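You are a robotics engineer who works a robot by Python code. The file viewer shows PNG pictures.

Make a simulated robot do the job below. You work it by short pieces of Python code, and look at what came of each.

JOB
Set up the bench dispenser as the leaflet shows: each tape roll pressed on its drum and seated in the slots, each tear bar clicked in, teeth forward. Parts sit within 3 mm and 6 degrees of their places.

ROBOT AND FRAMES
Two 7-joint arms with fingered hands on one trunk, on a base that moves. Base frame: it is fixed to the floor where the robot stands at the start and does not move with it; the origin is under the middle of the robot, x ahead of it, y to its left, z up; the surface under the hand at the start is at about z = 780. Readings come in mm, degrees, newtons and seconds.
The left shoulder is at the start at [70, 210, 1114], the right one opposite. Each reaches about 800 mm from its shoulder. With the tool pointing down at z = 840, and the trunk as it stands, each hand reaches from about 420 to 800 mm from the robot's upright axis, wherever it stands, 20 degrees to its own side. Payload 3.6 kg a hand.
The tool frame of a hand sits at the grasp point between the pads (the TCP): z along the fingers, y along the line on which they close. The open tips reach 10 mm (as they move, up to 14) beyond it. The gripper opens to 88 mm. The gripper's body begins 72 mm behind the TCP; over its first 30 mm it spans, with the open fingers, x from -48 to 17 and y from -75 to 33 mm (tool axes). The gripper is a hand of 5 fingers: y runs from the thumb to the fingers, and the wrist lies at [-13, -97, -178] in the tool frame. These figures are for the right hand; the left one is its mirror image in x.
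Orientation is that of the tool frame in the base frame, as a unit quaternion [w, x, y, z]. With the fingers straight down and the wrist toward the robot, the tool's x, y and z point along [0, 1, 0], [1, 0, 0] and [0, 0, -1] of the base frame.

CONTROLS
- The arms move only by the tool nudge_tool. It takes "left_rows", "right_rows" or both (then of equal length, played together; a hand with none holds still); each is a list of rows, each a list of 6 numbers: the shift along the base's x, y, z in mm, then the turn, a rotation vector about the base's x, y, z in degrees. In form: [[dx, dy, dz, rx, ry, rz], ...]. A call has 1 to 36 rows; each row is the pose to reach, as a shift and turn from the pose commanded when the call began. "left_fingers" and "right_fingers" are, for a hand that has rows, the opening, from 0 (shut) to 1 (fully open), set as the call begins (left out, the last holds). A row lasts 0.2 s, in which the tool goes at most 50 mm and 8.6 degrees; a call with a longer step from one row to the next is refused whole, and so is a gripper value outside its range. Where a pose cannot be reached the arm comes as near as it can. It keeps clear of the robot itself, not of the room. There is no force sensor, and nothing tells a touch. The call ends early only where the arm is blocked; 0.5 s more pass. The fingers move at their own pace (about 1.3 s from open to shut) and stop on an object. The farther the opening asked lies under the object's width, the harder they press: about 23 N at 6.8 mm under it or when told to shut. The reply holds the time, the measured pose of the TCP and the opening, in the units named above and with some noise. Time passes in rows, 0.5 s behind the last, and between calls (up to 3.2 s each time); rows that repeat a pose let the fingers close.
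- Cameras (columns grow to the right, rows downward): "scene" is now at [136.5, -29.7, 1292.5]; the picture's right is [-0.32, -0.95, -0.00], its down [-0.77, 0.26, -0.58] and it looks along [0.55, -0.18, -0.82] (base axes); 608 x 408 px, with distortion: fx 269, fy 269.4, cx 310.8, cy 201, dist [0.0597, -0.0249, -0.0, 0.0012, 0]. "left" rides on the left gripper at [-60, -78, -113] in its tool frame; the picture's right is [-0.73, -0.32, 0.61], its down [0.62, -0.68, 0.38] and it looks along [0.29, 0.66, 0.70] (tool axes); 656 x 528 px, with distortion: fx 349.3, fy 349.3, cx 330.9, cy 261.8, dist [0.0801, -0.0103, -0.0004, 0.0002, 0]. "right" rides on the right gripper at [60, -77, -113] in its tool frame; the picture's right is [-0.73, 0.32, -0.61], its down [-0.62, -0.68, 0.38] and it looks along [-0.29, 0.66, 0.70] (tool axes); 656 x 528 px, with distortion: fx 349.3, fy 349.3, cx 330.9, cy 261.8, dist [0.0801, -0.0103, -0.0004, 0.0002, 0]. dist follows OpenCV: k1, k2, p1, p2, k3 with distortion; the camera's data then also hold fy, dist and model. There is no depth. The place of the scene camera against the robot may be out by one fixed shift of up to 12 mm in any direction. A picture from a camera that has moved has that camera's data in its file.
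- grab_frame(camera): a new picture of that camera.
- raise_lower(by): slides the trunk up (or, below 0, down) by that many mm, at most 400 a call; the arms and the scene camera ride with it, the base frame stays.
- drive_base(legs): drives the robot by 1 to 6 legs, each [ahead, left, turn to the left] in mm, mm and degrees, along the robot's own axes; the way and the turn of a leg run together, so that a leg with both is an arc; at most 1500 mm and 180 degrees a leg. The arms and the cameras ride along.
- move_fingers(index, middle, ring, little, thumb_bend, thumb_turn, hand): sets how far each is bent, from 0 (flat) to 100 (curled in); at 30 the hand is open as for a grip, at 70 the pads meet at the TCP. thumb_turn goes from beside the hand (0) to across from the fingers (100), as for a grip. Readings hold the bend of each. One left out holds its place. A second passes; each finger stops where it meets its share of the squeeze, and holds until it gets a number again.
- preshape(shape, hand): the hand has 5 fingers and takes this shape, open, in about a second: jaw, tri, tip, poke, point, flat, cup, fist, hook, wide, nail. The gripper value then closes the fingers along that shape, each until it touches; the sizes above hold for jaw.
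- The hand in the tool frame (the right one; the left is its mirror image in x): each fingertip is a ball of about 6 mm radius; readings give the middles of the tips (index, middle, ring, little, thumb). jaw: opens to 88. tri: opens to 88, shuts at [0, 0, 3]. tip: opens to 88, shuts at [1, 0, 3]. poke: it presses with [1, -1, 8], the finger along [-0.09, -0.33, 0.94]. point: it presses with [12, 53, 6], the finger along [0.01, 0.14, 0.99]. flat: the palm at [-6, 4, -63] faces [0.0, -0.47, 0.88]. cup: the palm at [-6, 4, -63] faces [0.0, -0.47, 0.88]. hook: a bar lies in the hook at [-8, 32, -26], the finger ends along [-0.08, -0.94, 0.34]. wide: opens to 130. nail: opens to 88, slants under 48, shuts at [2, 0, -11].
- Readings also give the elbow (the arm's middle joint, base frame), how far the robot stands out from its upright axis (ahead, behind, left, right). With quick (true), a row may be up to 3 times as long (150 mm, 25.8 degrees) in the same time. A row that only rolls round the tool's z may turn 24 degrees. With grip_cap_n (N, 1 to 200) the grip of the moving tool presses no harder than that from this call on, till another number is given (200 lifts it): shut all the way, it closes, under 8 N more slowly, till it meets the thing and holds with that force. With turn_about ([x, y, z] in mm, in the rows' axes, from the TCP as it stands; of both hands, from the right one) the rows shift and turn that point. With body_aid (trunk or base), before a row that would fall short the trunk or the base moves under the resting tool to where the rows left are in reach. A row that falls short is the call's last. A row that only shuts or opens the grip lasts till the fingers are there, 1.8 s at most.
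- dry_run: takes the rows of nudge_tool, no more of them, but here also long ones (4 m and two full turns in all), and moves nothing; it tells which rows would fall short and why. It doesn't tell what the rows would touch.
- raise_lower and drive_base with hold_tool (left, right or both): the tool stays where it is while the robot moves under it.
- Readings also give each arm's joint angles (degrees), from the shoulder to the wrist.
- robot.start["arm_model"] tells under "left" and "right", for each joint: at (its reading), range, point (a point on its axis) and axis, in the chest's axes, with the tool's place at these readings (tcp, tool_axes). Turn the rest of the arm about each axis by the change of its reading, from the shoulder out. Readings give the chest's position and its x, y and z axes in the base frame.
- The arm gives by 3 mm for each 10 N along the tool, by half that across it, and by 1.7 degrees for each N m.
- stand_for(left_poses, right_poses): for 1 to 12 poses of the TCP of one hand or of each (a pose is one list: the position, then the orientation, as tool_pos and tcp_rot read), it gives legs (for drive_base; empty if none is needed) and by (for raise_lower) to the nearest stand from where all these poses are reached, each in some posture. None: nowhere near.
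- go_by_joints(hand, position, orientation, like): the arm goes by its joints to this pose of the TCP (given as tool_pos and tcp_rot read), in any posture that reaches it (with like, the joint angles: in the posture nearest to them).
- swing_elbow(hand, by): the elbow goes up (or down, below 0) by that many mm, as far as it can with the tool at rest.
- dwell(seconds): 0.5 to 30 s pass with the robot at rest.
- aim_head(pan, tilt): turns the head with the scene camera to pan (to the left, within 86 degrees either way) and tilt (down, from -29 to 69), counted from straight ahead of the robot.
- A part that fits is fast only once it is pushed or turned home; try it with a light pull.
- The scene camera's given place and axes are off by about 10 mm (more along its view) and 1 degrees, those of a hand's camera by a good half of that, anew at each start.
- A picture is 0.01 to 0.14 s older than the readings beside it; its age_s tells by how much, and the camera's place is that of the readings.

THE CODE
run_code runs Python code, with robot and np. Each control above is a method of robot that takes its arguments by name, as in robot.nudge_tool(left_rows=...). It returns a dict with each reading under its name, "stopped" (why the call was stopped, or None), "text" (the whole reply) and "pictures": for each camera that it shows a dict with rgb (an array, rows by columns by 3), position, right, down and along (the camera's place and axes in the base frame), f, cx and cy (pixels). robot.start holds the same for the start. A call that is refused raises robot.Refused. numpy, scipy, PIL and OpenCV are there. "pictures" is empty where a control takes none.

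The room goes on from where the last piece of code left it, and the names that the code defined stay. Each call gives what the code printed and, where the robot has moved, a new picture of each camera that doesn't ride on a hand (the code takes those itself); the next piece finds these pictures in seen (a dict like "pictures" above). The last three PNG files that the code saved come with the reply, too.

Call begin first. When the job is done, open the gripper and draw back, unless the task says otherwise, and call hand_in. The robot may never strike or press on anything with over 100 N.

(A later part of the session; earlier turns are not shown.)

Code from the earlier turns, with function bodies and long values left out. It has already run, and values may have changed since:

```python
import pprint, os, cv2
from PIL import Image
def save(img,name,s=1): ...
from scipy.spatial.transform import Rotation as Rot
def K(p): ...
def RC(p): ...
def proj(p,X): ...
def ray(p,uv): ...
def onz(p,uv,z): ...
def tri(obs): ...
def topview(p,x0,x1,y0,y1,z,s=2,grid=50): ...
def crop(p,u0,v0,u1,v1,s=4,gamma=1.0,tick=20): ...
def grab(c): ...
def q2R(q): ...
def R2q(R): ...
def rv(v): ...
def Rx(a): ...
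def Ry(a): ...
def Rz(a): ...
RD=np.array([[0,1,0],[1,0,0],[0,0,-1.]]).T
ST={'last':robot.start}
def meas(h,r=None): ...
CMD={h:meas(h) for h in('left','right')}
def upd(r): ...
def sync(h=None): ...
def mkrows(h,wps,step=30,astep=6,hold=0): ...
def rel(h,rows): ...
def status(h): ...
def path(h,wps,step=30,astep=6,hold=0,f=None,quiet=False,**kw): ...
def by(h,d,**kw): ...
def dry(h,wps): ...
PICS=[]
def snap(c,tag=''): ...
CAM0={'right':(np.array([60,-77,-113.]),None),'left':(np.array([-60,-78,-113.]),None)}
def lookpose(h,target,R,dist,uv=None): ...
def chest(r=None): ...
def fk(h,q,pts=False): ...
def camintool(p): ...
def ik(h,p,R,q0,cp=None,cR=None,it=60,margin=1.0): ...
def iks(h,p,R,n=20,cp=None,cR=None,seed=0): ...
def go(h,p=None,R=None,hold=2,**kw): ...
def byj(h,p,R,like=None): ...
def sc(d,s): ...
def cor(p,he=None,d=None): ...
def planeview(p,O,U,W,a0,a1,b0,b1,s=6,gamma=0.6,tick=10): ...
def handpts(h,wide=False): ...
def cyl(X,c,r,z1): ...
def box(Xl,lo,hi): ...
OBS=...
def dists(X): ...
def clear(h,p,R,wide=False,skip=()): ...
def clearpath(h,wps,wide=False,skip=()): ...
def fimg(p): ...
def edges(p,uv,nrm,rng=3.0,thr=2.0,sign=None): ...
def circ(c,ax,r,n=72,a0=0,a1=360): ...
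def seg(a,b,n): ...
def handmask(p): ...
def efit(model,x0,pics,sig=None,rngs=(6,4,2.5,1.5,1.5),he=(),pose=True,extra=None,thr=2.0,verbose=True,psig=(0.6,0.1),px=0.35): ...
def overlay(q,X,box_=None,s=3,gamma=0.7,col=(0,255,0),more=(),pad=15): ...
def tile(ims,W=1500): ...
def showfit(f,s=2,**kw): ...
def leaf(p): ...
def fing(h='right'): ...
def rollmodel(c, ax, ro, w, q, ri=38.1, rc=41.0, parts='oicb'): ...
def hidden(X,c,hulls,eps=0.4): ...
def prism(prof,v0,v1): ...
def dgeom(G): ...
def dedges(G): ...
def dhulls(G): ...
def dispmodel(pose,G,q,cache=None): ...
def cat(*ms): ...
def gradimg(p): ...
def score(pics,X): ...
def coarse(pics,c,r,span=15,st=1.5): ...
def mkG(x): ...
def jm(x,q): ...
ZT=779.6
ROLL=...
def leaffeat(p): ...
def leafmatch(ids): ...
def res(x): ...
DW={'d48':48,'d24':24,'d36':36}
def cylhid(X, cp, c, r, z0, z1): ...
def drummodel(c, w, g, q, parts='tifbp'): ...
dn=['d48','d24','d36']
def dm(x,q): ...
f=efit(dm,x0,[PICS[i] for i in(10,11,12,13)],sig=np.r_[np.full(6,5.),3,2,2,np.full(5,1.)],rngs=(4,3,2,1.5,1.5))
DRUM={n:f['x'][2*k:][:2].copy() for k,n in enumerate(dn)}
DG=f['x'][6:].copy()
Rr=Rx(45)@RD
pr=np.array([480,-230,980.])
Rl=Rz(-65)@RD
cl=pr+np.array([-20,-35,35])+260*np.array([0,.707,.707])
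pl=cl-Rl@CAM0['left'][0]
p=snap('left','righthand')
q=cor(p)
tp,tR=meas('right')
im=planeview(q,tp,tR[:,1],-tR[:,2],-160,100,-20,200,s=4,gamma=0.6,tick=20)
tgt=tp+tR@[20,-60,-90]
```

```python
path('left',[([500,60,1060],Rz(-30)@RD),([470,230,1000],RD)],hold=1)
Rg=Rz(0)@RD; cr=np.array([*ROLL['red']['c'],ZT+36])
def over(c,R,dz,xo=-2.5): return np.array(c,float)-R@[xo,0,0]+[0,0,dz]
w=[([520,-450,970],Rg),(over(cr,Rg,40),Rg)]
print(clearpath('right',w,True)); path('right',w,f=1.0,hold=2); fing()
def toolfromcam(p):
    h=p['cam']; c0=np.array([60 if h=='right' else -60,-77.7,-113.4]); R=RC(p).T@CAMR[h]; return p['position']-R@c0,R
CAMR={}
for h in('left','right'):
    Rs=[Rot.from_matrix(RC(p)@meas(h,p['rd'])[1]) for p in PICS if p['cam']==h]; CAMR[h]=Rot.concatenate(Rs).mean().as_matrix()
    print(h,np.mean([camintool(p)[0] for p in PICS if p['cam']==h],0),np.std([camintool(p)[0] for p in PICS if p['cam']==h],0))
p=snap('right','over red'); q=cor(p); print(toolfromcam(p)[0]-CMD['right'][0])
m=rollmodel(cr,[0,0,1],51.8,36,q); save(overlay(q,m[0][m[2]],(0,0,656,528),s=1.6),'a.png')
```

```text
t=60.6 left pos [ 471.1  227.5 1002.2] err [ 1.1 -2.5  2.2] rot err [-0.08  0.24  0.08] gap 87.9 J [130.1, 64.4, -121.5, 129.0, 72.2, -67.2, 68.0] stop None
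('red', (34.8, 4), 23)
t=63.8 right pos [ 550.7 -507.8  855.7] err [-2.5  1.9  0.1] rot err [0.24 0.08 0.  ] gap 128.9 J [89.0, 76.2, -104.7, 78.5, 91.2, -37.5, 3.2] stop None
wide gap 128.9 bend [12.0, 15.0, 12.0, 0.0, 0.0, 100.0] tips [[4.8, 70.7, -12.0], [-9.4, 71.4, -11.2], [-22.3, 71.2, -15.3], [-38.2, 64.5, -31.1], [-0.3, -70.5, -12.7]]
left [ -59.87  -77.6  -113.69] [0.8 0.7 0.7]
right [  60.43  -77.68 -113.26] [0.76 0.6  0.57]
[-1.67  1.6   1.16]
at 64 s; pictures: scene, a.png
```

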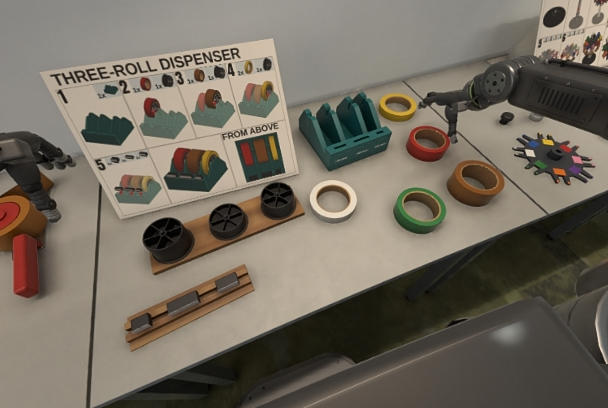

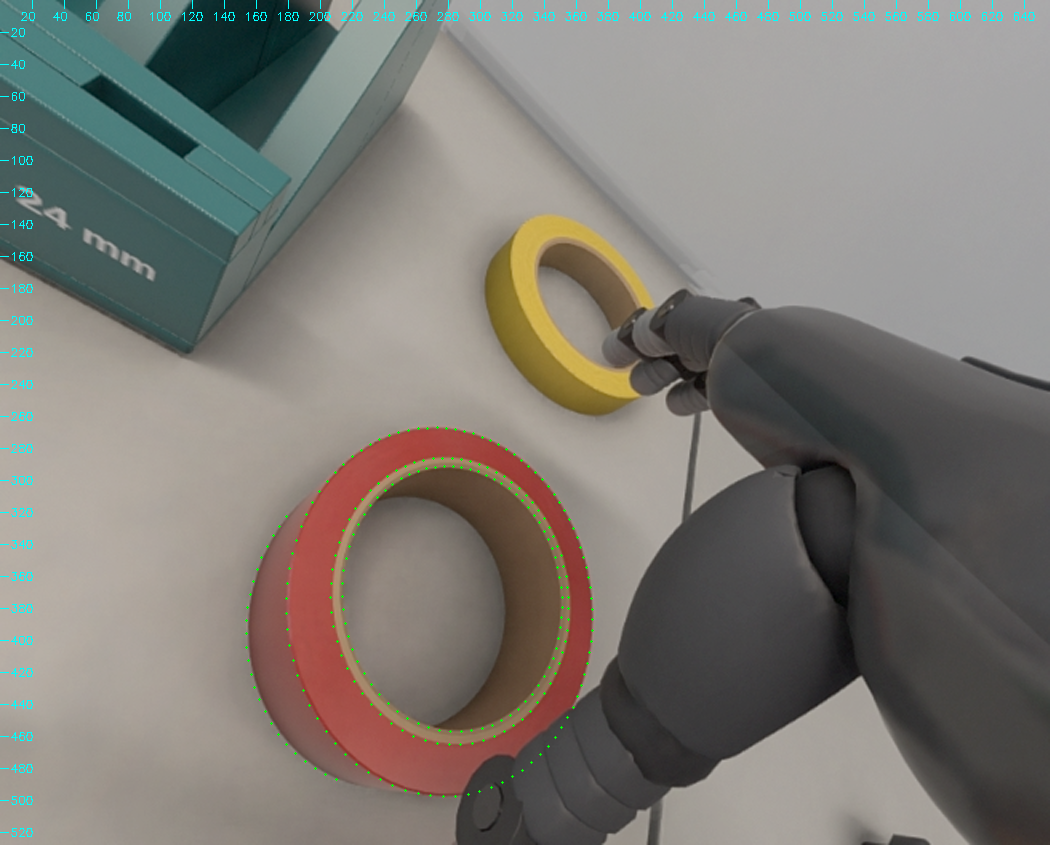

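```python
def est(h):
    p=dict(grab(h)); p['cam']=h; return toolfromcam(p)
def trim(h,p,R,n=2,tol=0.4,verbose=True):
    p=np.array(p,float)
    for i in range(n+1):
        pe,Re=est(h); e=p-pe; w=Rot.from_matrix(R@Re.T).as_rotvec()
        if i==n or (np.abs(e).max()<tol and np.degrees(np.abs(w).max())<0.2): break
        assert np.linalg.norm(e)<8
        go(h,CMD[h][0]+e,Rot.from_rotvec(w).as_matrix()@CMD[h][1],hold=2,quiet=True)
    if verbose: print('trim left over',-e,-np.degrees(w),'cmd-target',CMD[h][0]-p)
tg=over(cr,Rg,-12)
go('right',tg,Rg,step=15); trim('right',tg,Rg)
go('right',f=0.85,hold=3,quiet=True); fing()
go('right',f=0.72,hold=5); fing()
p=snap('right','red held'); q=cor(p)
m=rollmodel(cr,[0,0,1],51.8,36,q); save(overlay(q,m[0][m[2]],(0,0,656,528),s=1.6),'a.png')
```

```text
t=65.1 right pos [ 552.3 -510.3  804.8] err [-0.9 -0.6  1.2] rot err [ 0.24  0.08 -0.16] gap 128.9 J [81.6, 72.8, -105.3, 73.8, 93.8, -29.7, 1.0] stop None
trim left over [ 0.92 -0.52  0.36] [ 0.04 -0.44 -0.14] cmd-target [ 1.72 -1.18  0.67]
wide gap 105.2 bend [25.0, 26.0, 29.0, 28.0, 0.0, 100.0] tips [[5.2, 57.6, -1.9], [-8.8, 56.2, -0.6], [-22.9, 52.6, -0.9], [-37.3, 50.1, -16.7], [0.5, -58.6, -4.0]]
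t=70.7 right pos [ 554.8 -510.5  806.2] err [-0.12  0.38  1.93] rot err [0.01 0.1  0.03] gap 98.4 J [81.3, 72.6, -105.0, 73.2, 94.3, -29.6, 0.4] stop None
wide gap 98.4 bend [26.0, 27.0, 29.0, 32.0, 13.0, 97.0] tips [[5.7, 55.7, -1.6], [-9.2, 55.0, 0.8], [-22.9, 52.6, -0.9], [-36.9, 48.7, -16.4], [1.1, -56.5, -1.6]]
at 71 s; pictures: scene, a.png
```

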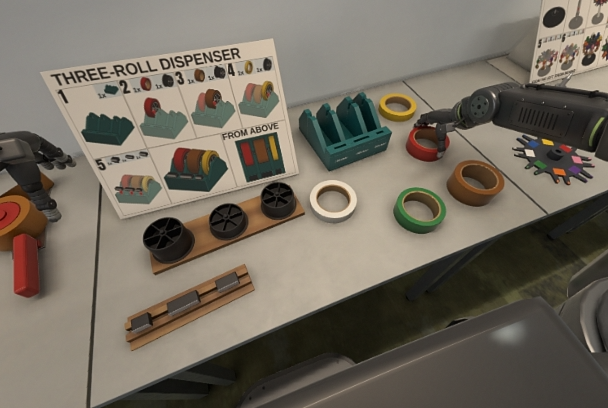

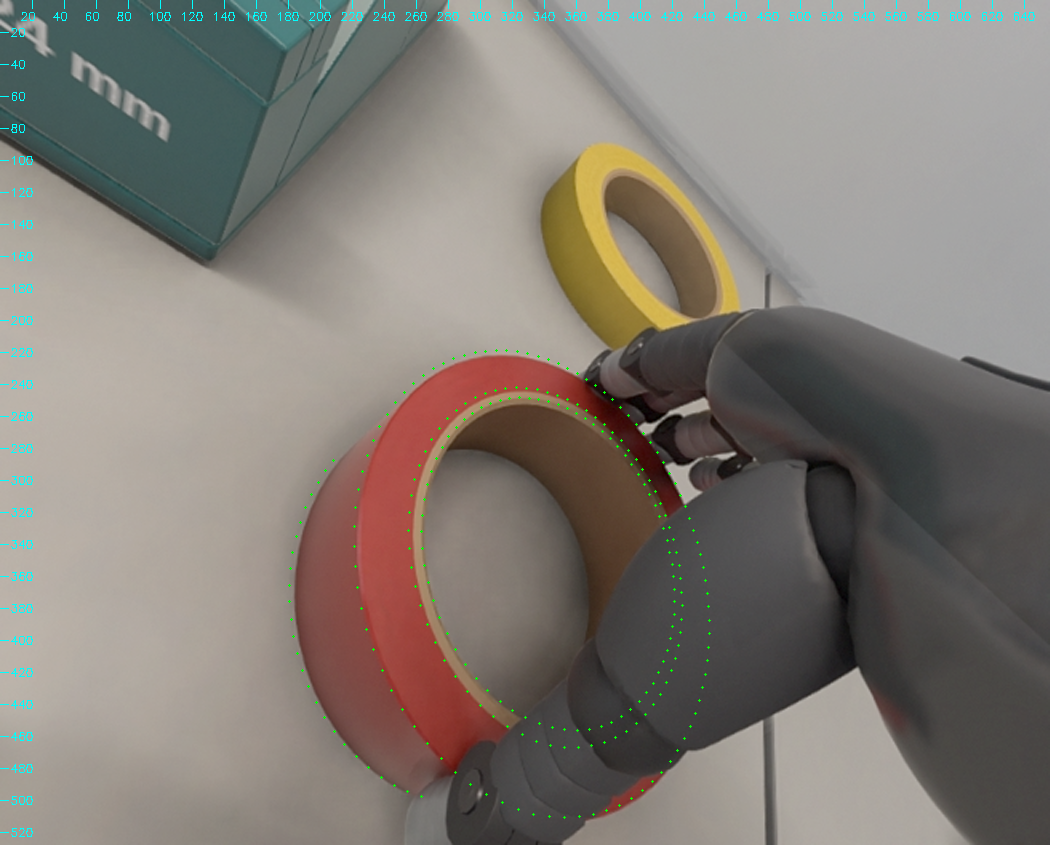

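```python
by('right',[0,0,15],step=5); by('right',[0,0,75],step=15); fing()
HOLDPOLY=[np.array([(358,232),(400,198),(480,186),(520,188),(656,228),(656,528),(245,528),(248,490),(280,462),(310,452),(345,410),(365,370),(395,328),(425,308),(425,290),(400,285),(385,258)])]
def inhand(p,name,c_t,a_t,parts='oicb',rngs=(5,3,2,1.5),sig=(3,3,3,4,4),show=True,extra_model=None):
    """roll pose in the tool frame: centre of open-side face c_t, axis a_t (toward that face)"""
    tp,tR=toolfromcam(p); r_=ROLL[name]; a0=np.array(a_t,float); a0/=np.linalg.norm(a0); e1=np.cross(a0,[0,1,0]); e1/=np.linalg.norm(e1); e2=np.cross(a0,e1)
    def ax(x): a=a0+np.radians(x[3])*e1+np.radians(x[4])*e2; return a/np.linalg.norm(a)
    def mod(x,q):
        c=tp+tR@x[:3]; a=tR@ax(x); m=rollmodel(c,a,r_['ro'],r_['w']-0.3,q,37.7,40.83,parts)
        return cat(m,extra_model(c,a,q)) if extra_model else m
    f=efit(mod,[*c_t,0,0],[p],sig=np.array(sig,float),rngs=rngs,pose=False,verbose=False)
    c=f['x'][:3]; a=ax(f['x']); print('in hand c',c,'axis',a.round(4).tolist(),'sd',f['sd'],'world c',tp+tR@c,'tilt from vertical',np.degrees(np.arccos(abs((tR@a)[2]))).round(2),'n',len(f['data'][0][0]))
    return c,a,f
p=snap('right','red lifted'); p['poly']=HOLDPOLY
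c_t,a_t,f=inhand(p,'red',[-3,-1,-11],[0,0,-1])
save(showfit(f,s=3)[0],'a.png')
```

```text
t=72.0 right pos [ 554.8 -511.6  820. ] err [-0.12 -0.72  0.73] rot err [ 0.17 -0.22  0.03] gap 98.3 J [82.9, 73.8, -104.2, 74.8, 92.9, -31.6, 1.3] stop None
t=73.5 right pos [ 554.7 -511.3  895.1] err [-0.22 -0.42  0.83] rot err [ 0.17 -0.22  0.03] gap 98.2 J [90.1, 77.4, -99.0, 79.4, 89.9, -43.8, 2.9] stop None
wide gap 98.2 bend [26.0, 27.0, 30.0, 32.0, 11.0, 96.0] tips [[4.8, 55.9, -0.8], [-9.2, 55.0, 0.8], [-23.7, 50.7, 0.1], [-36.9, 48.7, -16.4], [1.1, -56.5, -1.6]]
in hand c [-1.55 -0.61 -9.19] axis [0.0017, 0.0087, -1.0] sd [0.04 0.08 0.17 0.14 0.11] world c [ 552.51 -513.97  904.07] tilt from vertical 0.14 n 143
at 74 s; pictures: scene, a.png
```

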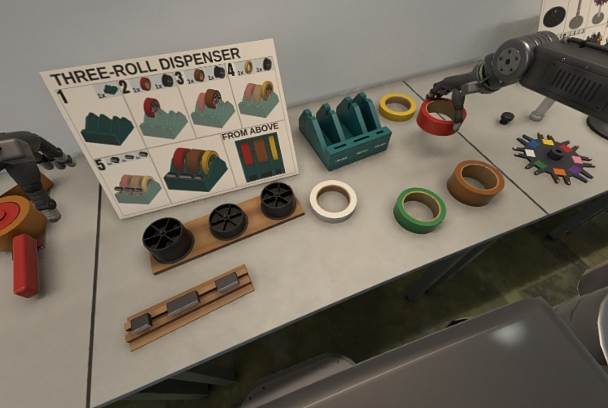

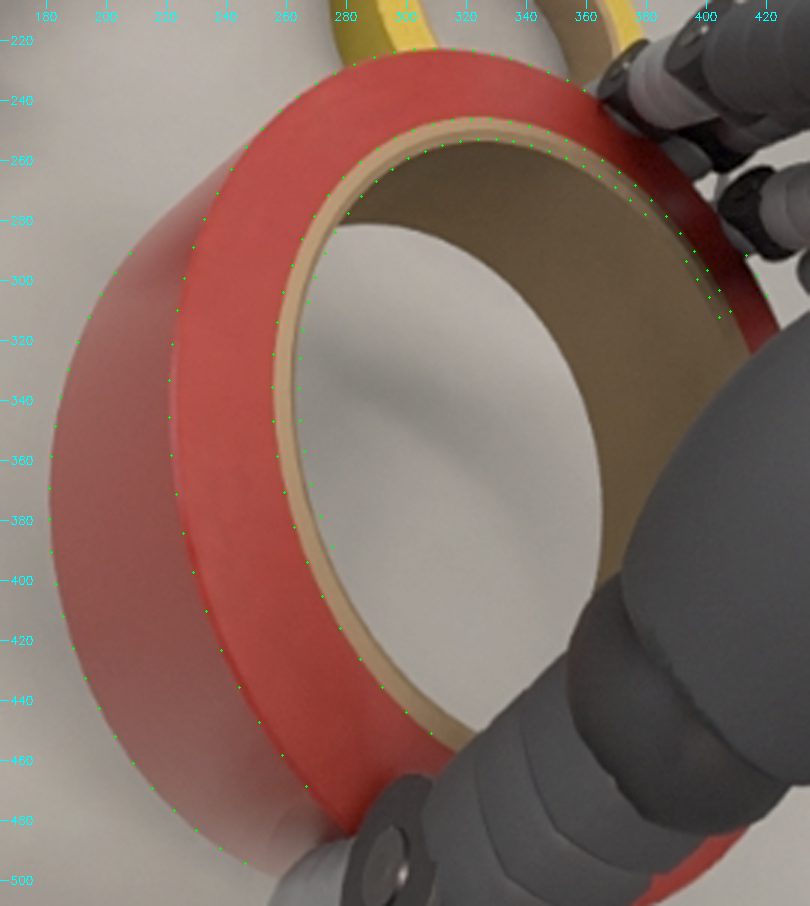

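```python
def rollmodel(c,ax,ro,w,q,ri=38.0,rc=41.0,parts='oicb',di=1.2,do=0.0):
    ax=np.array(ax,float); ax=ax/np.linalg.norm(ax); Xs=[];Ts=[];Vs=[]; cp=q['position']; c=np.array(c,float); facing=(cp-c)@ax>0
    for k in parts:
        if k=='o': X,T_,N=circ(c-ax*do,ax,ro,90); v=np.ones(90,bool) if facing else ((cp-X)*N).sum(1)>0
        if k=='i': X,T_,N=circ(c-ax*di,ax,ri,72); d=cp-X; v=facing&((d*N).sum(1)<0.8*(d@ax))
        if k=='c': X,T_,N=circ(c,ax,rc,72); v=np.full(72,facing)
        if k=='b': X,T_,N=circ(c-ax*(w-do),ax,ro,90); d=(cp-X); v=((d*N).sum(1)>0.05*np.linalg.norm(d,axis=1))
        if k=='j':
            X,T_,N=circ(c-ax*(w-di),ax,ri,72); d=cp-X; t=(w-di)/(d@ax); Y=X+d*t[:,None]-c; v=facing&(np.linalg.norm(Y,axis=1)<ri-2)
        Xs.append(X);Ts.append(T_);Vs.append(v)
    return np.vstack(Xs),np.vstack(Ts),np.concatenate(Vs)
f=efit(lambda x,q:rollmodel(x[:3],[0,0,1],x[3],36,q,x[4],x[5],'oicbj',x[6],x[7]),[553.2,-512.2,815.6,51.8,38,41,1.2,0.3],[PICS[i] for i in(14,16,17,19,21)],rngs=(2,1.5,1.5),sig=np.array([3,3,3,1,1,1,1,1]))
by('right',[0,0,30],step=15)
def drive(legs,**kw):
    r0=ST['last']; b0=np.array(r0['robot x, y, heading']); r=upd(robot.drive_base(legs=legs,**kw)); b1=np.array(r['robot x, y, heading'])
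    print('base',b0,'->',b1,r['stopped'])
    for h in('left','right'):
        CMD[h]=est(h)
    return r
r=drive([[-170,0,0],[0,110,0]]); print(r['text'])
```

```text
x [ 553.42 -512.53  815.76   51.9    37.93   40.97    1.29    0.65] 
sd [0.42 0.36 0.65 0.16 0.11 0.13 0.06 0.07] 
 [(196, 0.1), (292, 0.08), (298, 0.08), (244, 0.06), (225, 0.07)]
t=74.5 right pos [ 554.2 -510.1  924.3] err [-0.72  0.78  0.03] rot err [ 0.01 -0.06  0.19] gap 98.2 J [92.7, 78.0, -96.7, 80.3, 89.3, -48.7, 3.1] stop None
base [ 2.4 -1.9  0.2] -> [-171.2  105.8    0.1] None
time: 77.4
left_tool_pos: [298.8, 333.1, 1001.9]
left_tcp_rot: [-0.002, 0.707, 0.708, -0.002]
left_finger_gap: 87.9
left_shape: jaw
left_bend: [30.0, 30.0, 30.0, 30.0, 30.0, 97.0]
left_fingertips: [[-4.9, 49.1, 1.5], [8.8, 49.2, 3.3], [22.8, 50.5, -0.3], [35.8, 47.7, -15.9], [-0.2, -51.1, 1.4]]
left_joint angles: [129.4, 64.4, -121.9, 129.4, 71.0, -66.8, 68.7]
left_elbow: [27.9, 581.0, 1208.3]
right_tool_pos: [382.3, -405.5, 923.8]
right_tcp_rot: [0.002, 0.708, 0.706, 0.002]
right_finger_gap: 97.9
right_shape: wide
right_bend: [26.0, 27.0, 30.0, 32.0, 11.0, 96.0]
right_fingertips: [[4.8, 55.9, -0.8], [-8.5, 54.6, 0.9], [-23.0, 51.3, 0.6], [-36.9, 48.7, -16.4], [1.1, -56.5, -1.6]]
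right_joint angles: [92.6, 78.0, -96.7, 80.3, 89.3, -48.6, 3.2]
right_elbow: [-7.9, -401.0, 1122.7]
trunk travel left (down, up): [-657.0, 283.0]
robot x, y, heading: [-171.2, 105.8, 0.1]
stands out: [621.0, 267.0, 546.0, 580.0]
chest position: [-168.4, 103.5, 1121.5]
chest axes: [[1.0, 0.0, -0.0024], [0.0, 1.0, 0.0013], [0.0024, -0.0013, 1.0]]
head pan, tilt: [-18.7, 54.6]
at 77 s; pictures: scene
```

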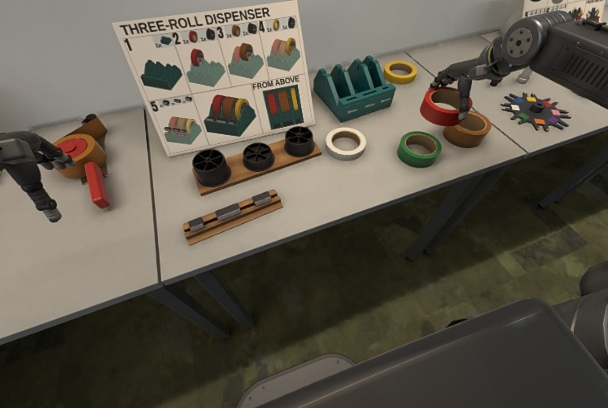

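```python
def rollmodel2(name,c,a,q,parts='oicbj'): return rollmodel(c,a,ROLL[name]['ro'],ROLL[name]['w'],q,37.95,41.0,parts,1.3,0.65)
ROLL['red']['ro']=51.9; ROLL['brown']['ro']=52.9; ROLL['yellow']['ro']=54.95
def inhand(p,name,c_t,a_t,parts='oicbj',rngs=(4,3,2,1.5),sig=(3,3,3,4,4),extra_model=None,visf=None):
    tp,tR=toolfromcam(p); a0=np.array(a_t,float); a0/=np.linalg.norm(a0); e1=np.cross(a0,[0,1,0]); e1/=np.linalg.norm(e1); e2=np.cross(a0,e1)
    def ax(x): a=a0+np.radians(x[3])*e1+np.radians(x[4])*e2; return a/np.linalg.norm(a)
    def mod(x,q):
        c=tp+tR@x[:3]; a=tR@ax(x); m=rollmodel2(name,c,a,q,parts)
        if extra_model: m=cat(m,extra_model(c,a,q))
        if visf: m=(m[0],m[1],m[2]&visf(m[0],q))
        return m
    f=efit(mod,[*c_t,0,0],[p],sig=np.array(sig,float),rngs=rngs,pose=False,verbose=False)
    c=f['x'][:3]; a=ax(f['x']); print('in hand c',c,'axis',a.round(4).tolist(),'sd',f['sd'],'world c',tp+tR@c,'world axis',(tR@a).round(4).tolist(),'n',len(f['data'][0][0]))
    return c,a,f
def rollpoly(p,name,c_t,a_t,grow=3):
    tp,tR=toolfromcam(p); q=cor(p); c=tp+tR@c_t; a=tR@a_t; r_=ROLL[name]
    X=np.vstack([circ(c,a,r_['ro']+grow,40)[0],circ(c-a*(r_['w']+1),a,r_['ro']+grow,40)[0]]); uv=proj(q,X); uv=uv[uv[:,0]>-5000]
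    return cv2.convexHull(uv.astype(np.int32)).reshape(-1,2)
d=DRUM['d36']; vs=[]
for off,R in(((-10,-105,905),RD),((-20,-85,895),Rz(20)@RD)):
    w=[(np.array([d[0]+off[0],d[1]+off[1],off[2]]),R)]; print(clearpath('right',w,True)); go('right',*w[0])
    p=snap('right','d36 view'); p['poly']=HOLDPOLY+[rollpoly(p,'red',c_t,a_t)]; vs.append(p)
def fitdrum(n,vs,rngs=(5,3,2,1.5)):
    f=efit(lambda x,q:drummodel(x[:2],DW[n],np.r_[x[2],DG[1:]],q,'tif'),[*DRUM[n],DG[0]],vs,sig=np.array([4,4,2.]),rngs=rngs); return f
f=fitdrum('d36',vs); print(DRUM['d36'],f['D'])
save(tile(showfit(f,s=4,gamma=0.55)+[vs[0]['rgb'],vs[1]['rgb']],1400),'a.png')
```

```text
('disp', (27.0, 2), 15)
t=79.9 right pos [ 480.7 -177.7  906.3] err [0.13 2.64 1.3 ] rot err [-0.08 -0.08 -0.16] gap 97.9 J [90.8, 49.2, -98.4, 81.3, 67.6, -52.1, 41.9] stop None
('disp', (35.8, 2), 0)
t=81.1 right pos [ 471.7 -158.6  895.9] err [1.13 1.74 0.9 ] rot err [-0.25  0.04 -0.05] gap 97.9 J [87.8, 50.2, -95.5, 80.3, 80.9, -46.5, 14.3] stop None
x [490.91 -74.73 792.08] 
sd [0.47 0.48 0.47] 
 [(110, 0.13), (101, 0.12)]
[490.57 -75.34] [[ 0.44 -0.62 -0.5  -0.06 -0.04 -0.03]
 [-0.45  0.6   0.47  0.07 -0.02  0.04]]
at 81 s; pictures: scene
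```

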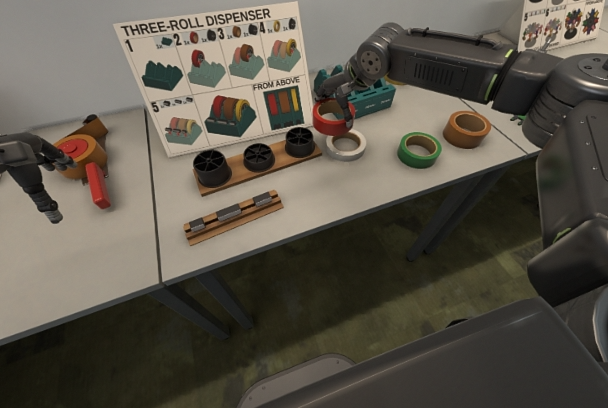

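View /workdir/runs/start0/a.png

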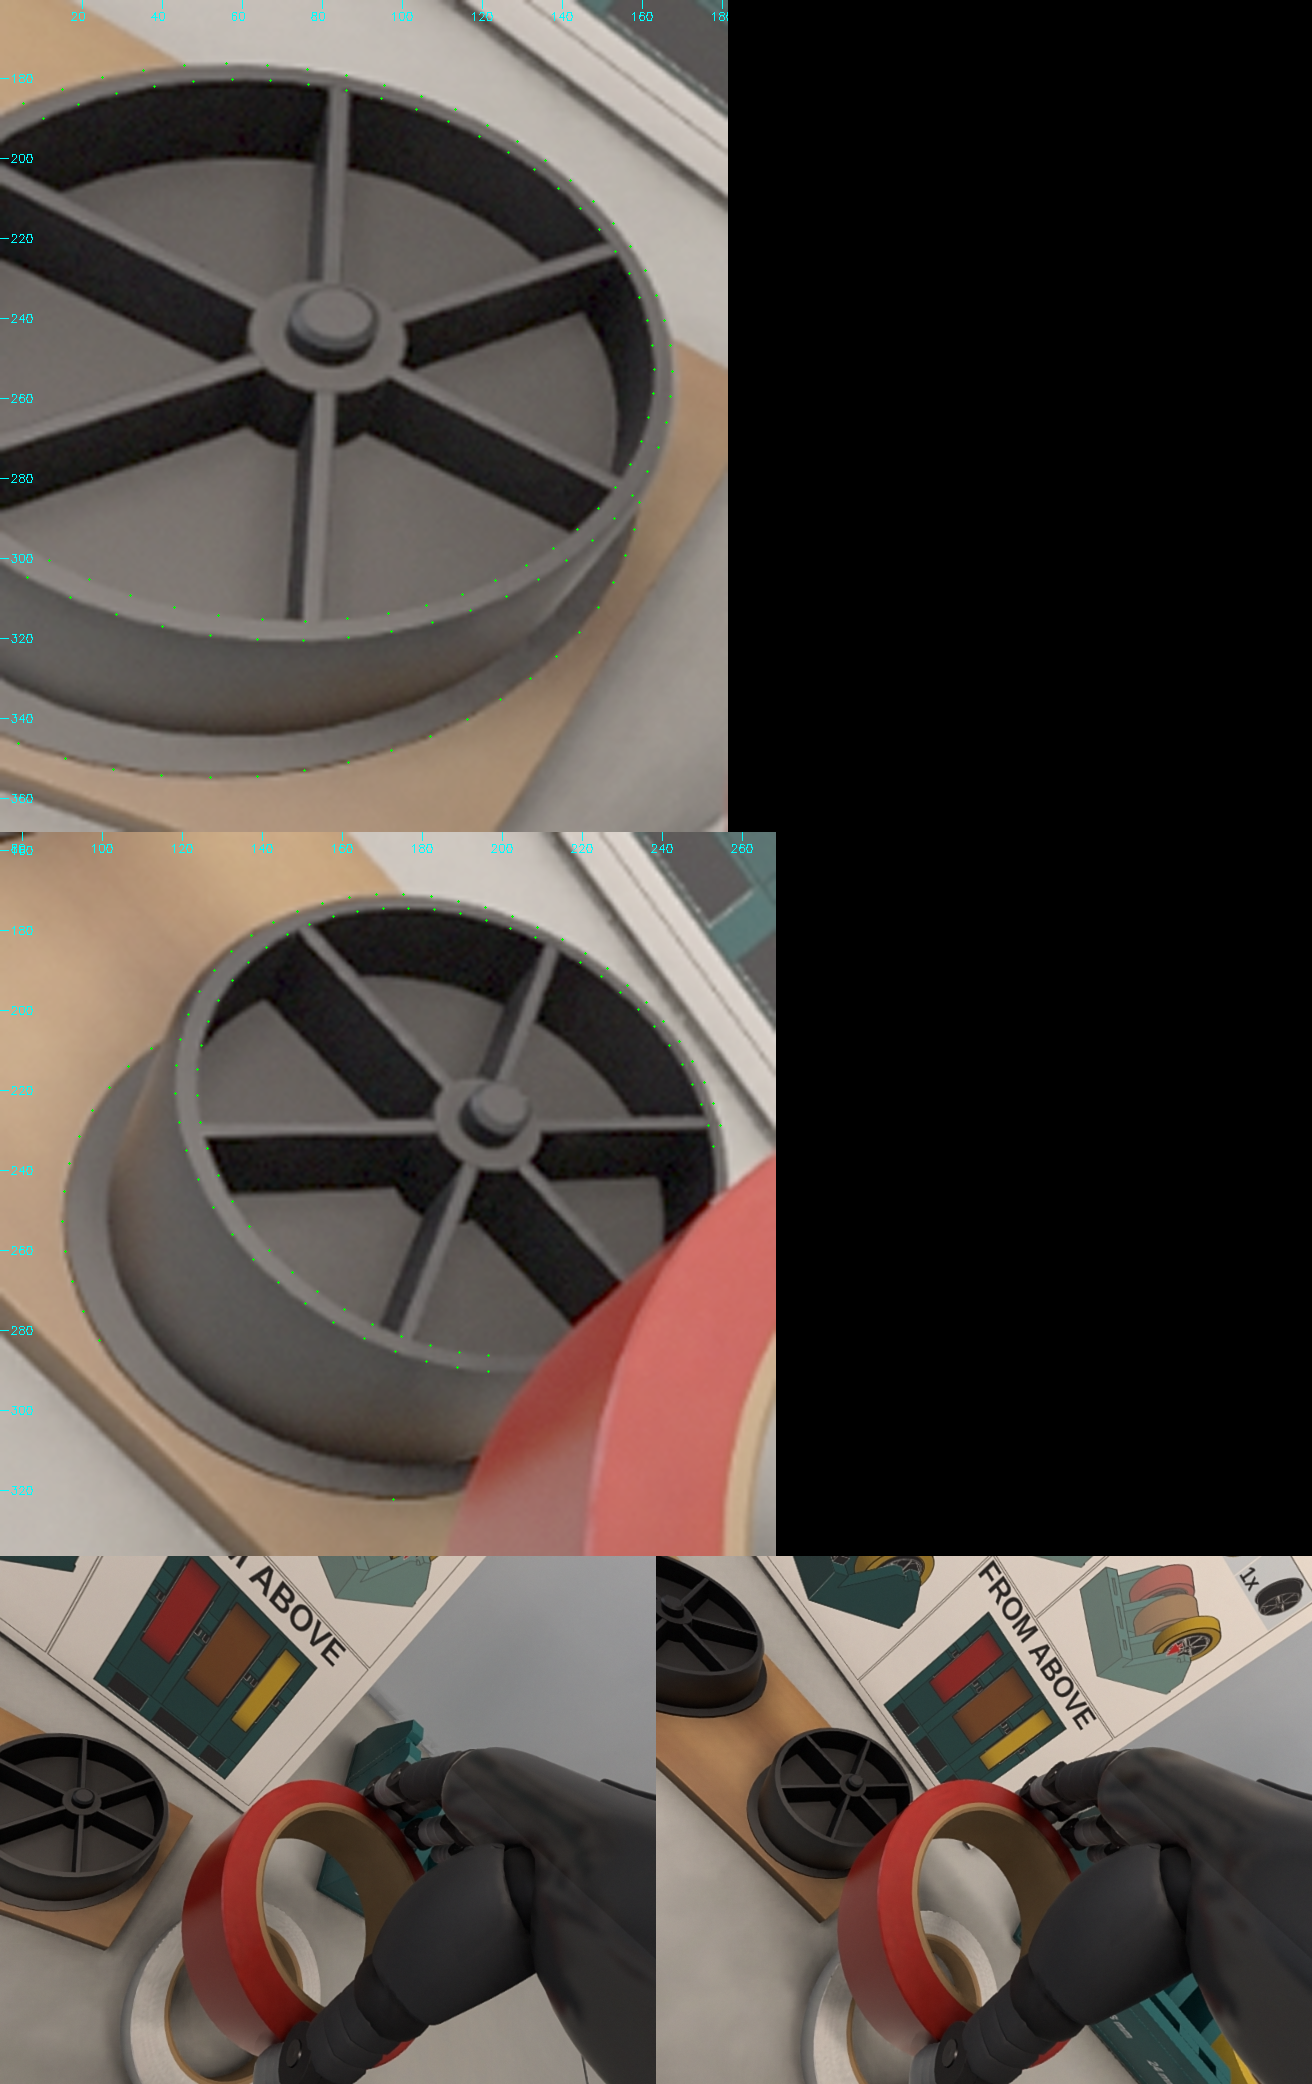

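```python
def save(img,name,s=1):
    s=min(s,1900/max(img.shape[:2]))
    if s!=1: img=cv2.resize(img,None,fx=s,fy=s,interpolation=cv2.INTER_CUBIC if s>1 else cv2.INTER_AREA)
    Image.fromarray(img).save(name)
DRUM['d36']=f['x'][:2].copy()
def align(a,b):
    a=np.array(a,float)/np.linalg.norm(a); b=np.array(b,float)/np.linalg.norm(b); v=np.cross(a,b); s=np.linalg.norm(v)
    return np.eye(3) if s<1e-9 else Rot.from_rotvec(v/s*np.arctan2(s,a@b)).as_matrix()
def posefor(c_w,a_w,c_t,a_t,Rn):
    R=align(Rn@a_t,a_w)@Rn; return np.array(c_w,float)-R@c_t,R
c_t,a_t,fi=inhand(vs[1]|{'poly':HOLDPOLY},'red',c_t,a_t)
ZF=792.0
tg,Rt=posefor([*DRUM['d36'],ZF+36+3+12+36],[0,0,1],c_t,a_t,RD)
path('right',[(tg+[0,0,12],Rt),(tg,Rt)],hold=2,step=20); trim('right',tg,Rt)
def relcheck(name,dn_,c_t,a_t,show=True):
    p=snap('right','over drum'); p['poly']=HOLDPOLY
    c_t,a_t,fi=inhand(p,name,c_t,a_t); tp,tR=toolfromcam(p); c=tp+tR@c_t; a=tR@a_t; w=ROLL[name]['w']
    def vis(X,q):
        D=q['position']-X; ok=np.ones(len(X),bool); rr=[]
        for h in np.linspace(0,w,8):
            t=((c-a*h-X)@a)/(D@a); r_=np.linalg.norm(X+D*t[:,None]-(c-a*h),axis=1); rr.append(np.where(t>0,r_,np.nan))
        rr=np.array(rr); return np.all(~(rr>36.5),axis=0)|np.all(~(rr<ROLL[name]['ro']+1.5),axis=0)
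    def mod(x,q):
        m=drummodel(x[:2],DW[dn_],np.r_[x[2],DG[1:]],q,'tifbp'); return m[0],m[1],m[2]&vis(m[0],q)
    f=efit(mod,[*DRUM[dn_],ZF],[p],sig=np.array([3,3,0.4]),rngs=(4,3,2,1.5),pose=False)
    print('roll bottom centre',c-a*w,'minus drum',(c-a*w)[:2]-f['x'][:2])
    q=f['cams'][0]
    if show: save(overlay(q,f['model'](f['x'],q)[0][f['data'][0][0]],(130,200,460,528),s=3,gamma=0.6,more=[(fi['model'](fi['x'],q)[0][fi['data'][0][0]],(255,255,0))]),'a.png')
    return c_t,a_t,(c-a*w)[:2]-f['x'][:2]
c_t,a_t,e=relcheck('red','d36',c_t,a_t)
```

```text
in hand c [-1.7  -0.55 -9.2 ] axis [-0.0025, 0.0118, -0.9999] sd [0.04 0.06 0.11 0.09 0.08] world c [ 471.63 -160.23  904.13] world axis [0.0111, 0.0065, 0.9999] n 166
t=83.4 right pos [492.  -70.3 870.4] err [0.43 2.76 0.6 ] rot err [-0.34 -0.13 -0.16] gap 97.9 J [87.1, 35.7, -99.1, 79.8, 57.4, -54.7, 57.4] stop None
trim left over [-0.32 -0.38  0.  ] [-0.42 -0.06 -0.1 ] cmd-target [-0.38 -1.4  -0.1 ]
in hand c [-1.62 -0.69 -9.23] axis [-0.0057, 0.013, -0.9999] sd [0.04 0.06 0.11 0.09 0.08] world c [490.44 -74.96 879.04] world axis [0.0001, 0.0041, 1.0] n 172
x [490.26 -75.09 792.23] 
sd [0.09 0.09 0.16] 
 [(60, 0.13)]
roll bottom centre [490.43 -75.11 843.04] minus drum [ 0.17 -0.02]
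at 85 s; pictures: scene, a.png
```

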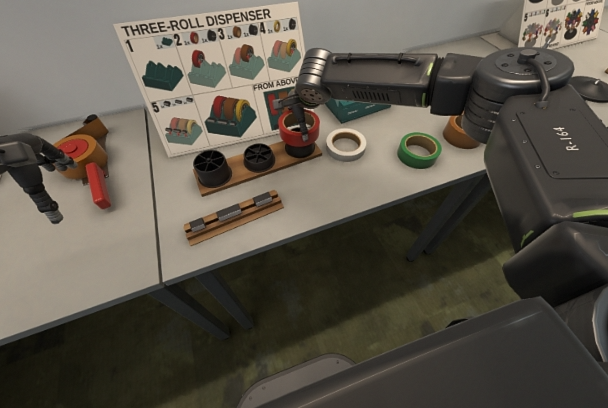

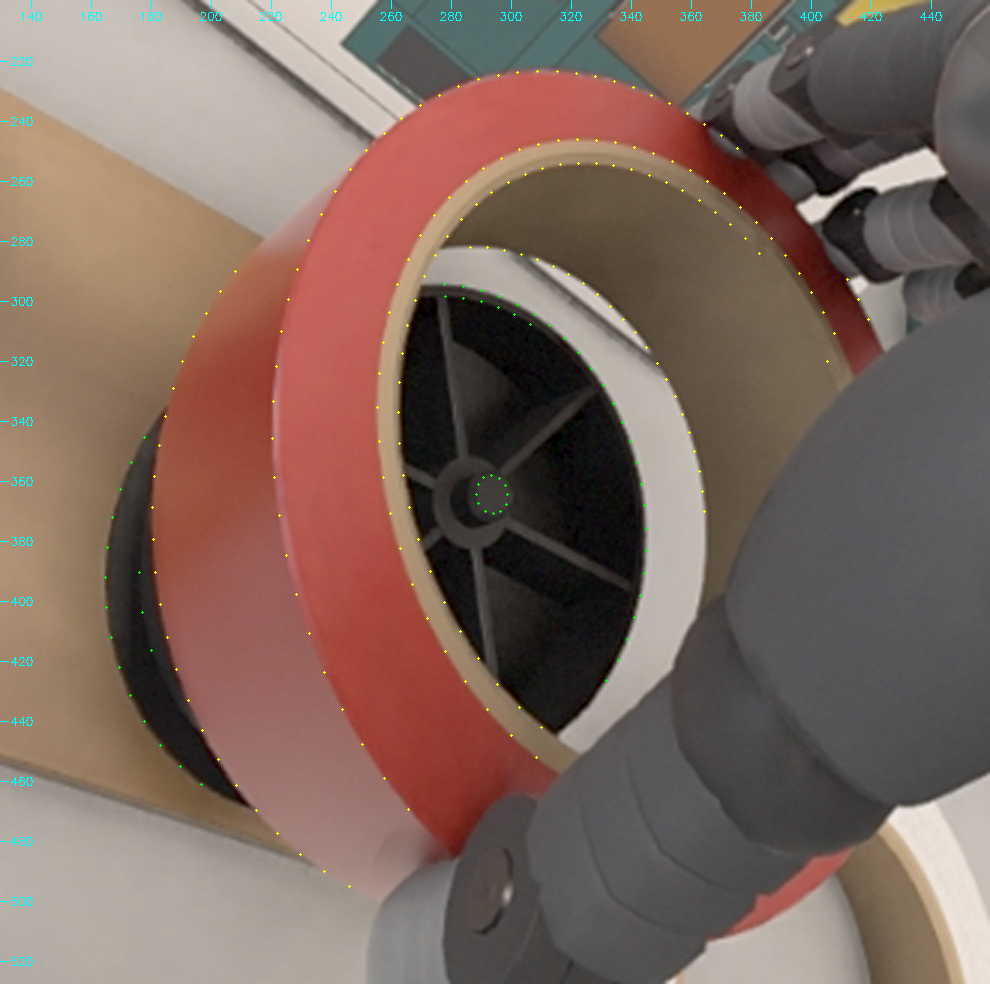

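```python
def track(name,c_t,a_t,parts='oicb'):
    p=snap('right','track'); p['poly']=HOLDPOLY; c_t,a_t,fi=inhand(p,name,c_t,a_t,parts); print('   tool-cmd',toolfromcam(p)[0]-CMD['right'][0]); return c_t,a_t,fi
print('free: tool-cmd',est('right')[0]-CMD['right'][0])
for dz in(-14,-10,-10):
    by('right',[0,0,dz],step=3,quiet=True); c2,a2,fi=track('red',c_t,a_t)
    if np.linalg.norm(c2-c_t)>1.5: break
save(showfit(fi,s=3,gamma=0.6)[0],'a.png')
```

```text
free: tool-cmd [0.07 1.03 0.1 ]
in hand c [-1.63 -0.68 -9.18] axis [-0.0046, 0.0136, -0.9999] sd [0.04 0.06 0.11 0.12 0.09] world c [490.85 -73.9  864.4 ] world axis [0.0025, 0.0044, 1.0] n 151
   tool-cmd [ 0.46  2.11 -0.49]
in hand c [-1.64 -0.71 -9.14] axis [-0.0047, 0.0132, -0.9999] sd [0.04 0.06 0.11 0.12 0.09] world c [491.28 -76.23 855.88] world axis [0.0005, 0.0027, 1.0] n 153
   tool-cmd [ 0.93 -0.2   1.04]
in hand c [-1.65 -0.81 -9.11] axis [0.0007, 0.0134, -0.9999] sd [0.04 0.06 0.11 0.11 0.09] world c [490.75 -74.57 845.79] world axis [0.0008, 0.0088, 1.0] n 155
   tool-cmd [0.5  1.46 0.98]
at 89 s; pictures: scene, a.png
```

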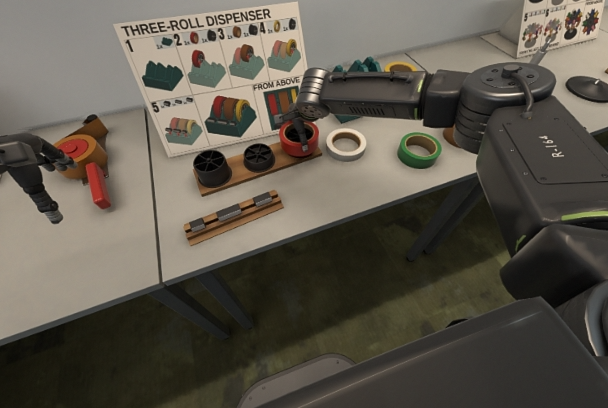

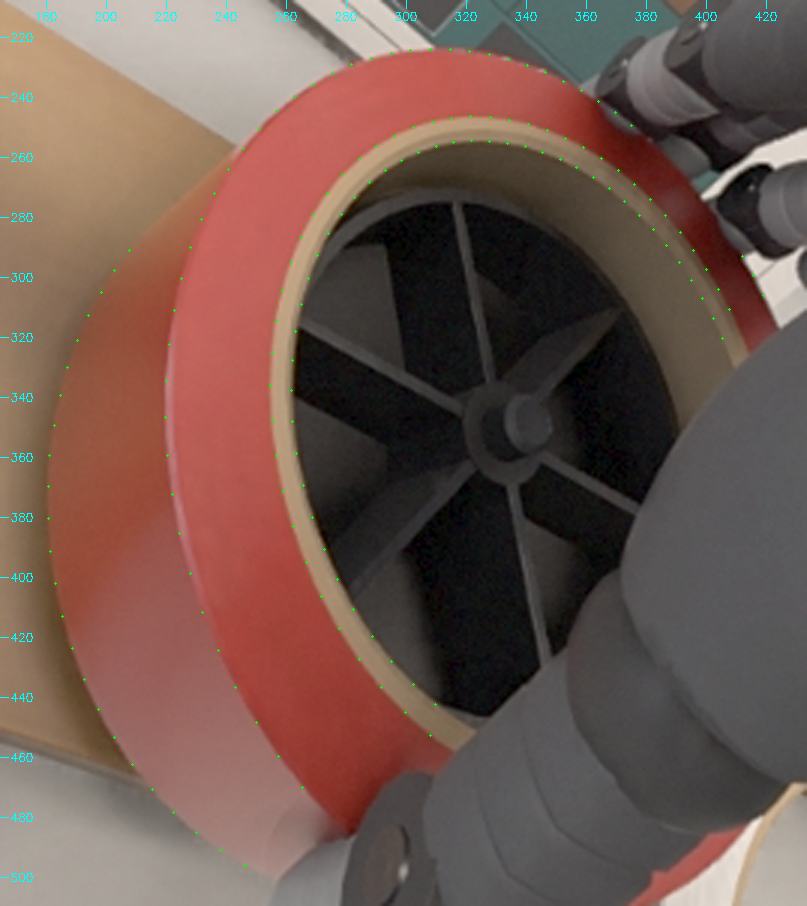

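```python
for dz in(-8,-5,-4):
    by('right',[0,0,dz],step=2,quiet=True); c2,a2,fi=track('red',c_t,a_t); print('   cmd top z',(CMD['right'][0]+CMD['right'][1]@c_t)[2],ST['last']['right_tool_pos'])
    if np.linalg.norm(c2-c_t)>2.5: break
fing();save(showfit(fi,s=3,gamma=0.6)[0],'a.png')
```

```text
in hand c [-1.64 -0.78 -9.02] axis [-0.001, 0.0127, -0.9999] sd [0.04 0.06 0.11 0.12 0.09] world c [491.33 -76.15 836.47] world axis [-0.0006, 0.0089, 1.0] n 155
   tool-cmd [ 1.05 -0.14 -0.25]
   cmd top z 836.922837872941 [492.2, -73.8, 827.2]
in hand c [-1.64 -0.79 -8.99] axis [-0.006, 0.0126, -0.9999] sd [0.04 0.06 0.11 0.12 0.09] world c [490.27 -74.9  832.62] world axis [0.0002, 0.0016, 1.0] n 155
   tool-cmd [-0.01  1.13  0.93]
   cmd top z 831.922837872941 [492.5, -73.8, 822.7]
in hand c [-1.87 -0.68 -9.3 ] axis [-0.0098, 0.0124, -0.9999] sd [0.04 0.06 0.12 0.12 0.09] world c [490.64 -75.32 829.61] world axis [-0.0016, -0.003, 1.0] n 153
   tool-cmd [0.27 0.94 1.6 ]
   cmd top z 827.922837872941 [492.1, -72.7, 820.3]
wide gap 97.8 bend [26.0, 27.0, 30.0, 32.0, 11.0, 97.0] tips [[5.0, 56.1, -1.6], [-8.5, 54.6, 0.9], [-23.1, 50.9, 1.5], [-36.9, 48.7, -16.4], [-0.7, -57.4, -2.2]]
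at 93 s; pictures: scene, a.png
```

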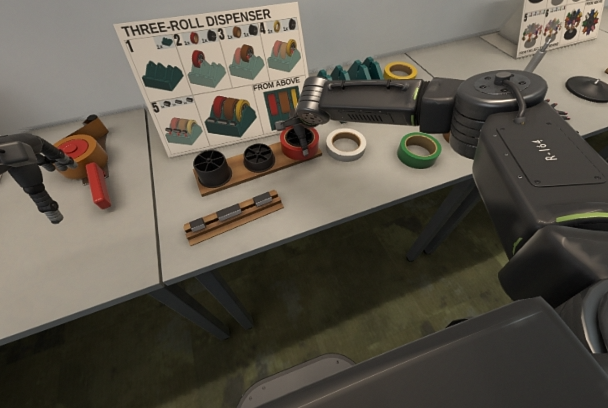

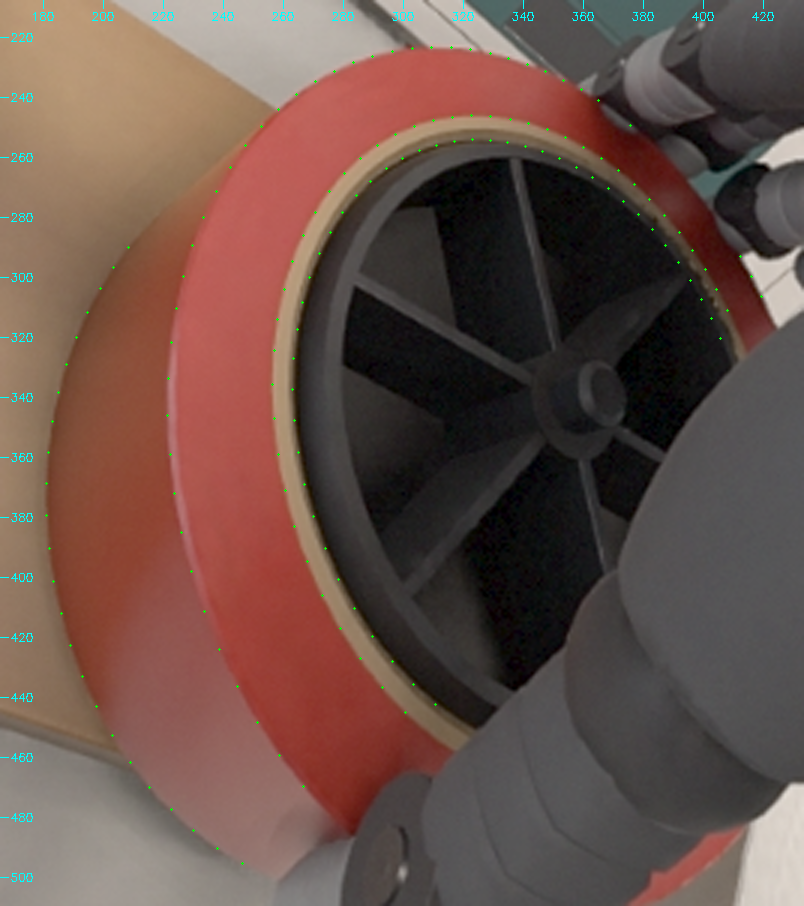

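```python
def protr(name,fi,c_t,a_t,h0=2.0,verbose=True):
    q=fi['cams'][0]; p=PICS[q['id']]; tp,tR=toolfromcam(p); c=tp+tR@c_t; a=tR@a_t
    def mod(x,q):
        out=[]; cc=c+np.array([x[1],x[2],0])
        for r,h,n in((DG[4],0,72),(DG[3],0,72),(DG[7],DG[2],16),(7.0,0,20)):
            X,T_,N=circ(cc+a*(x[0]+h),a,r,n); out.append((X,T_,np.ones(n,bool)))
        return cat(*out[:3])
    best=None
    for hh in(h0-1.5,h0,h0+1.5):
        f=efit(mod,[hh,0,0],[p],sig=np.array([3,.3,.3]),rngs=(2,1.5,1.5),pose=False,verbose=False,thr=1.0)
        ii,m,nr=f['data'][0]; e=((proj(f['cams'][0],mod(f['x'],q)[0][ii])-m)*nr).sum(1); sc_=(abs(e)<0.4).sum()
        if best is None or sc_>best[0]: best=(sc_,f)
    if verbose: print('   rim stands out',best[1]['x'],best[0])
    return best[1]
f=protr('red',fi,c2,a2)
for dz in(-2,-2,-2):
    by('right',[0,0,dz],step=1,quiet=True); c2,a2,fi=track('red',c2,a2); f=protr('red',fi,c2,a2); print('   cmd top z',(CMD['right'][0]+CMD['right'][1]@c_t)[2],ST['last']['right_tool_pos'])
    if np.linalg.norm(c2-c_t)>4: break
fing();save(showfit(f,s=4,gamma=0.5)[0],'a.png')
```

```text
rim stands out [ 1.68  0.21 -0.24] 83
in hand c [-1.78 -0.67 -9.56] axis [-0.0098, 0.0131, -0.9999] sd [0.04 0.06 0.11 0.12 0.09] world c [490.58 -75.35 829.62] world axis [-0.0016, -0.0031, 1.0] n 151
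   tool-cmd [0.21 0.82 3.36]
   rim stands out [ 1.62  0.24 -0.26] 88
   cmd top z 825.922837872941 [492.1, -72.7, 820.1]
in hand c [-1.86 -0.7  -9.77] axis [-0.0096, 0.0156, -0.9998] sd [0.04 0.06 0.12 0.12 0.09] world c [491.61 -74.07 830.6 ] world axis [-0.0008, -0.0023, 1.0] n 150
   tool-cmd [1.29 2.18 6.13]
   rim stands out [ 1.67  0.21 -0.24] 85
   cmd top z 823.922837872941 [492.2, -72.6, 819.8]
in hand c [-2.02 -0.84 -9.95] axis [-0.0089, 0.0166, -0.9998] sd [0.04 0.06 0.12 0.12 0.09] world c [491.63 -74.04 830.53] world axis [-0.0003, -0.0014, 1.0] n 151
   tool-cmd [1.46 2.36 7.88]
   rim stands out [ 1.72  0.18 -0.24] 86
   cmd top z 821.922837872941 [492.1, -73.5, 819.3]
wide gap 97.0 bend [26.0, 27.0, 30.0, 32.0, 9.0, 97.0] tips [[5.0, 56.1, -1.6], [-8.5, 54.6, 0.9], [-22.8, 50.2, -0.1], [-36.9, 48.7, -16.4], [1.5, -57.6, -1.8]]
at 96 s; pictures: scene, a.png
```

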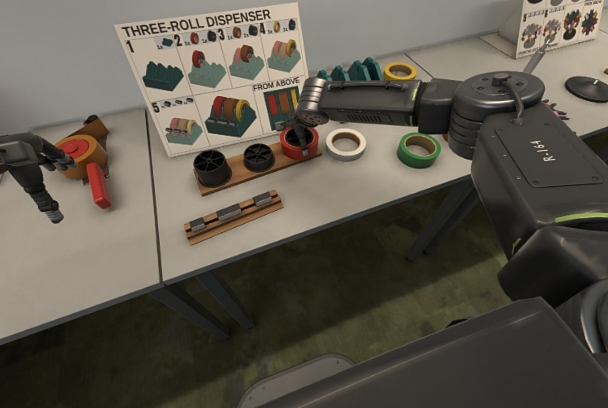

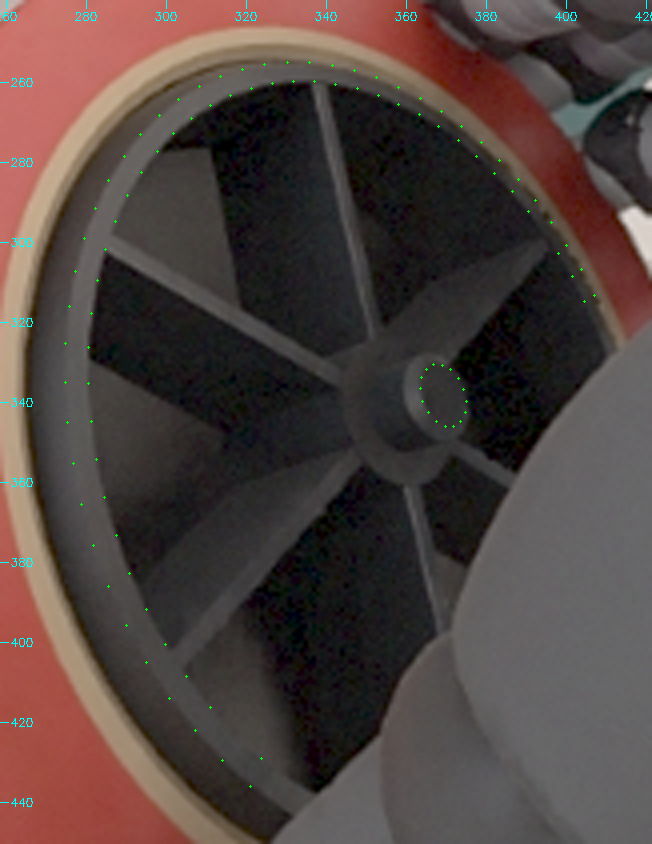

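```python
for dz in(-2,-2):
    by('right',[0,0,dz],step=1,quiet=True); c2,a2,fi=track('red',c2,a2); f=protr('red',fi,c2,a2); print('   cmd top z',(CMD['right'][0]+CMD['right'][1]@c_t)[2],ST['last']['right_tool_pos'])
    if np.linalg.norm(c2-c_t)>4: break
z=(CMD['right'][0]+CMD['right'][1]@c2)[2]
by('right',[0,0,829.5-z],step=3,quiet=True); c2,a2,fi=track('red',c2,a2); f=protr('red',fi,c2,a2)
by('right',[0,0,4],step=1,quiet=True); c2,a2,fi=track('red',c2,a2); f=protr('red',fi,c2,a2,h0=0.5)
fing();save(showfit(f,s=4,gamma=0.5)[0],'a.png')
```

```text
in hand c [ -2.08  -0.66 -10.48] axis [-0.0092, 0.0176, -0.9998] sd [0.04 0.07 0.13 0.12 0.1 ] world c [490.8  -74.61 831.7 ] world axis [-0.0003, -0.0009, 1.0] n 146
   tool-cmd [ 0.47  1.85 10.51]
   rim stands out [ 1.73  0.19 -0.24] 80
   cmd top z 819.922837872941 [492.0, -73.4, 818.8]
in hand c [ -2.43   0.09 -10.89] axis [-0.0092, 0.0131, -0.9999] sd [0.04 0.07 0.13 0.12 0.1 ] world c [490.12 -74.73 829.63] world axis [-0.0018, -0.0001, 1.0] n 147
   tool-cmd [-0.99  2.07 10.02]
   rim stands out [ 1.55  0.33 -0.31] 82
   cmd top z 817.922837872941 [491.8, -72.2, 818.1]
in hand c [-1.99  0.39 -9.9 ] axis [-0.0101, 0.0062, -0.9999] sd [0.04 0.07 0.13 0.12 0.1 ] world c [491.07 -73.02 830.05] world axis [-0.0026, -0.0012, 1.0] n 150
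   tool-cmd [-0.42  3.34  1.52]
   rim stands out [ 1.59  0.28 -0.27] 81
in hand c [-1.64  0.89 -9.29] axis [-0.0011, -0.002, -1.0] sd [0.04 0.06 0.12 0.12 0.1 ] world c [492.51 -74.84 830.16] world axis [-0.013, 0.0069, 0.9999] n 150
   tool-cmd [ 0.55  1.2  -1.76]
   rim stands out [ 1.63  0.24 -0.24] 86
wide gap 98.9 bend [26.0, 26.0, 29.0, 32.0, 19.0, 96.0] tips [[4.3, 57.4, -1.7], [-9.5, 56.2, -0.1], [-22.8, 51.4, -0.3], [-36.9, 48.7, -16.4], [0.8, -54.8, -1.4]]
at 101 s; pictures: scene, a.png
```

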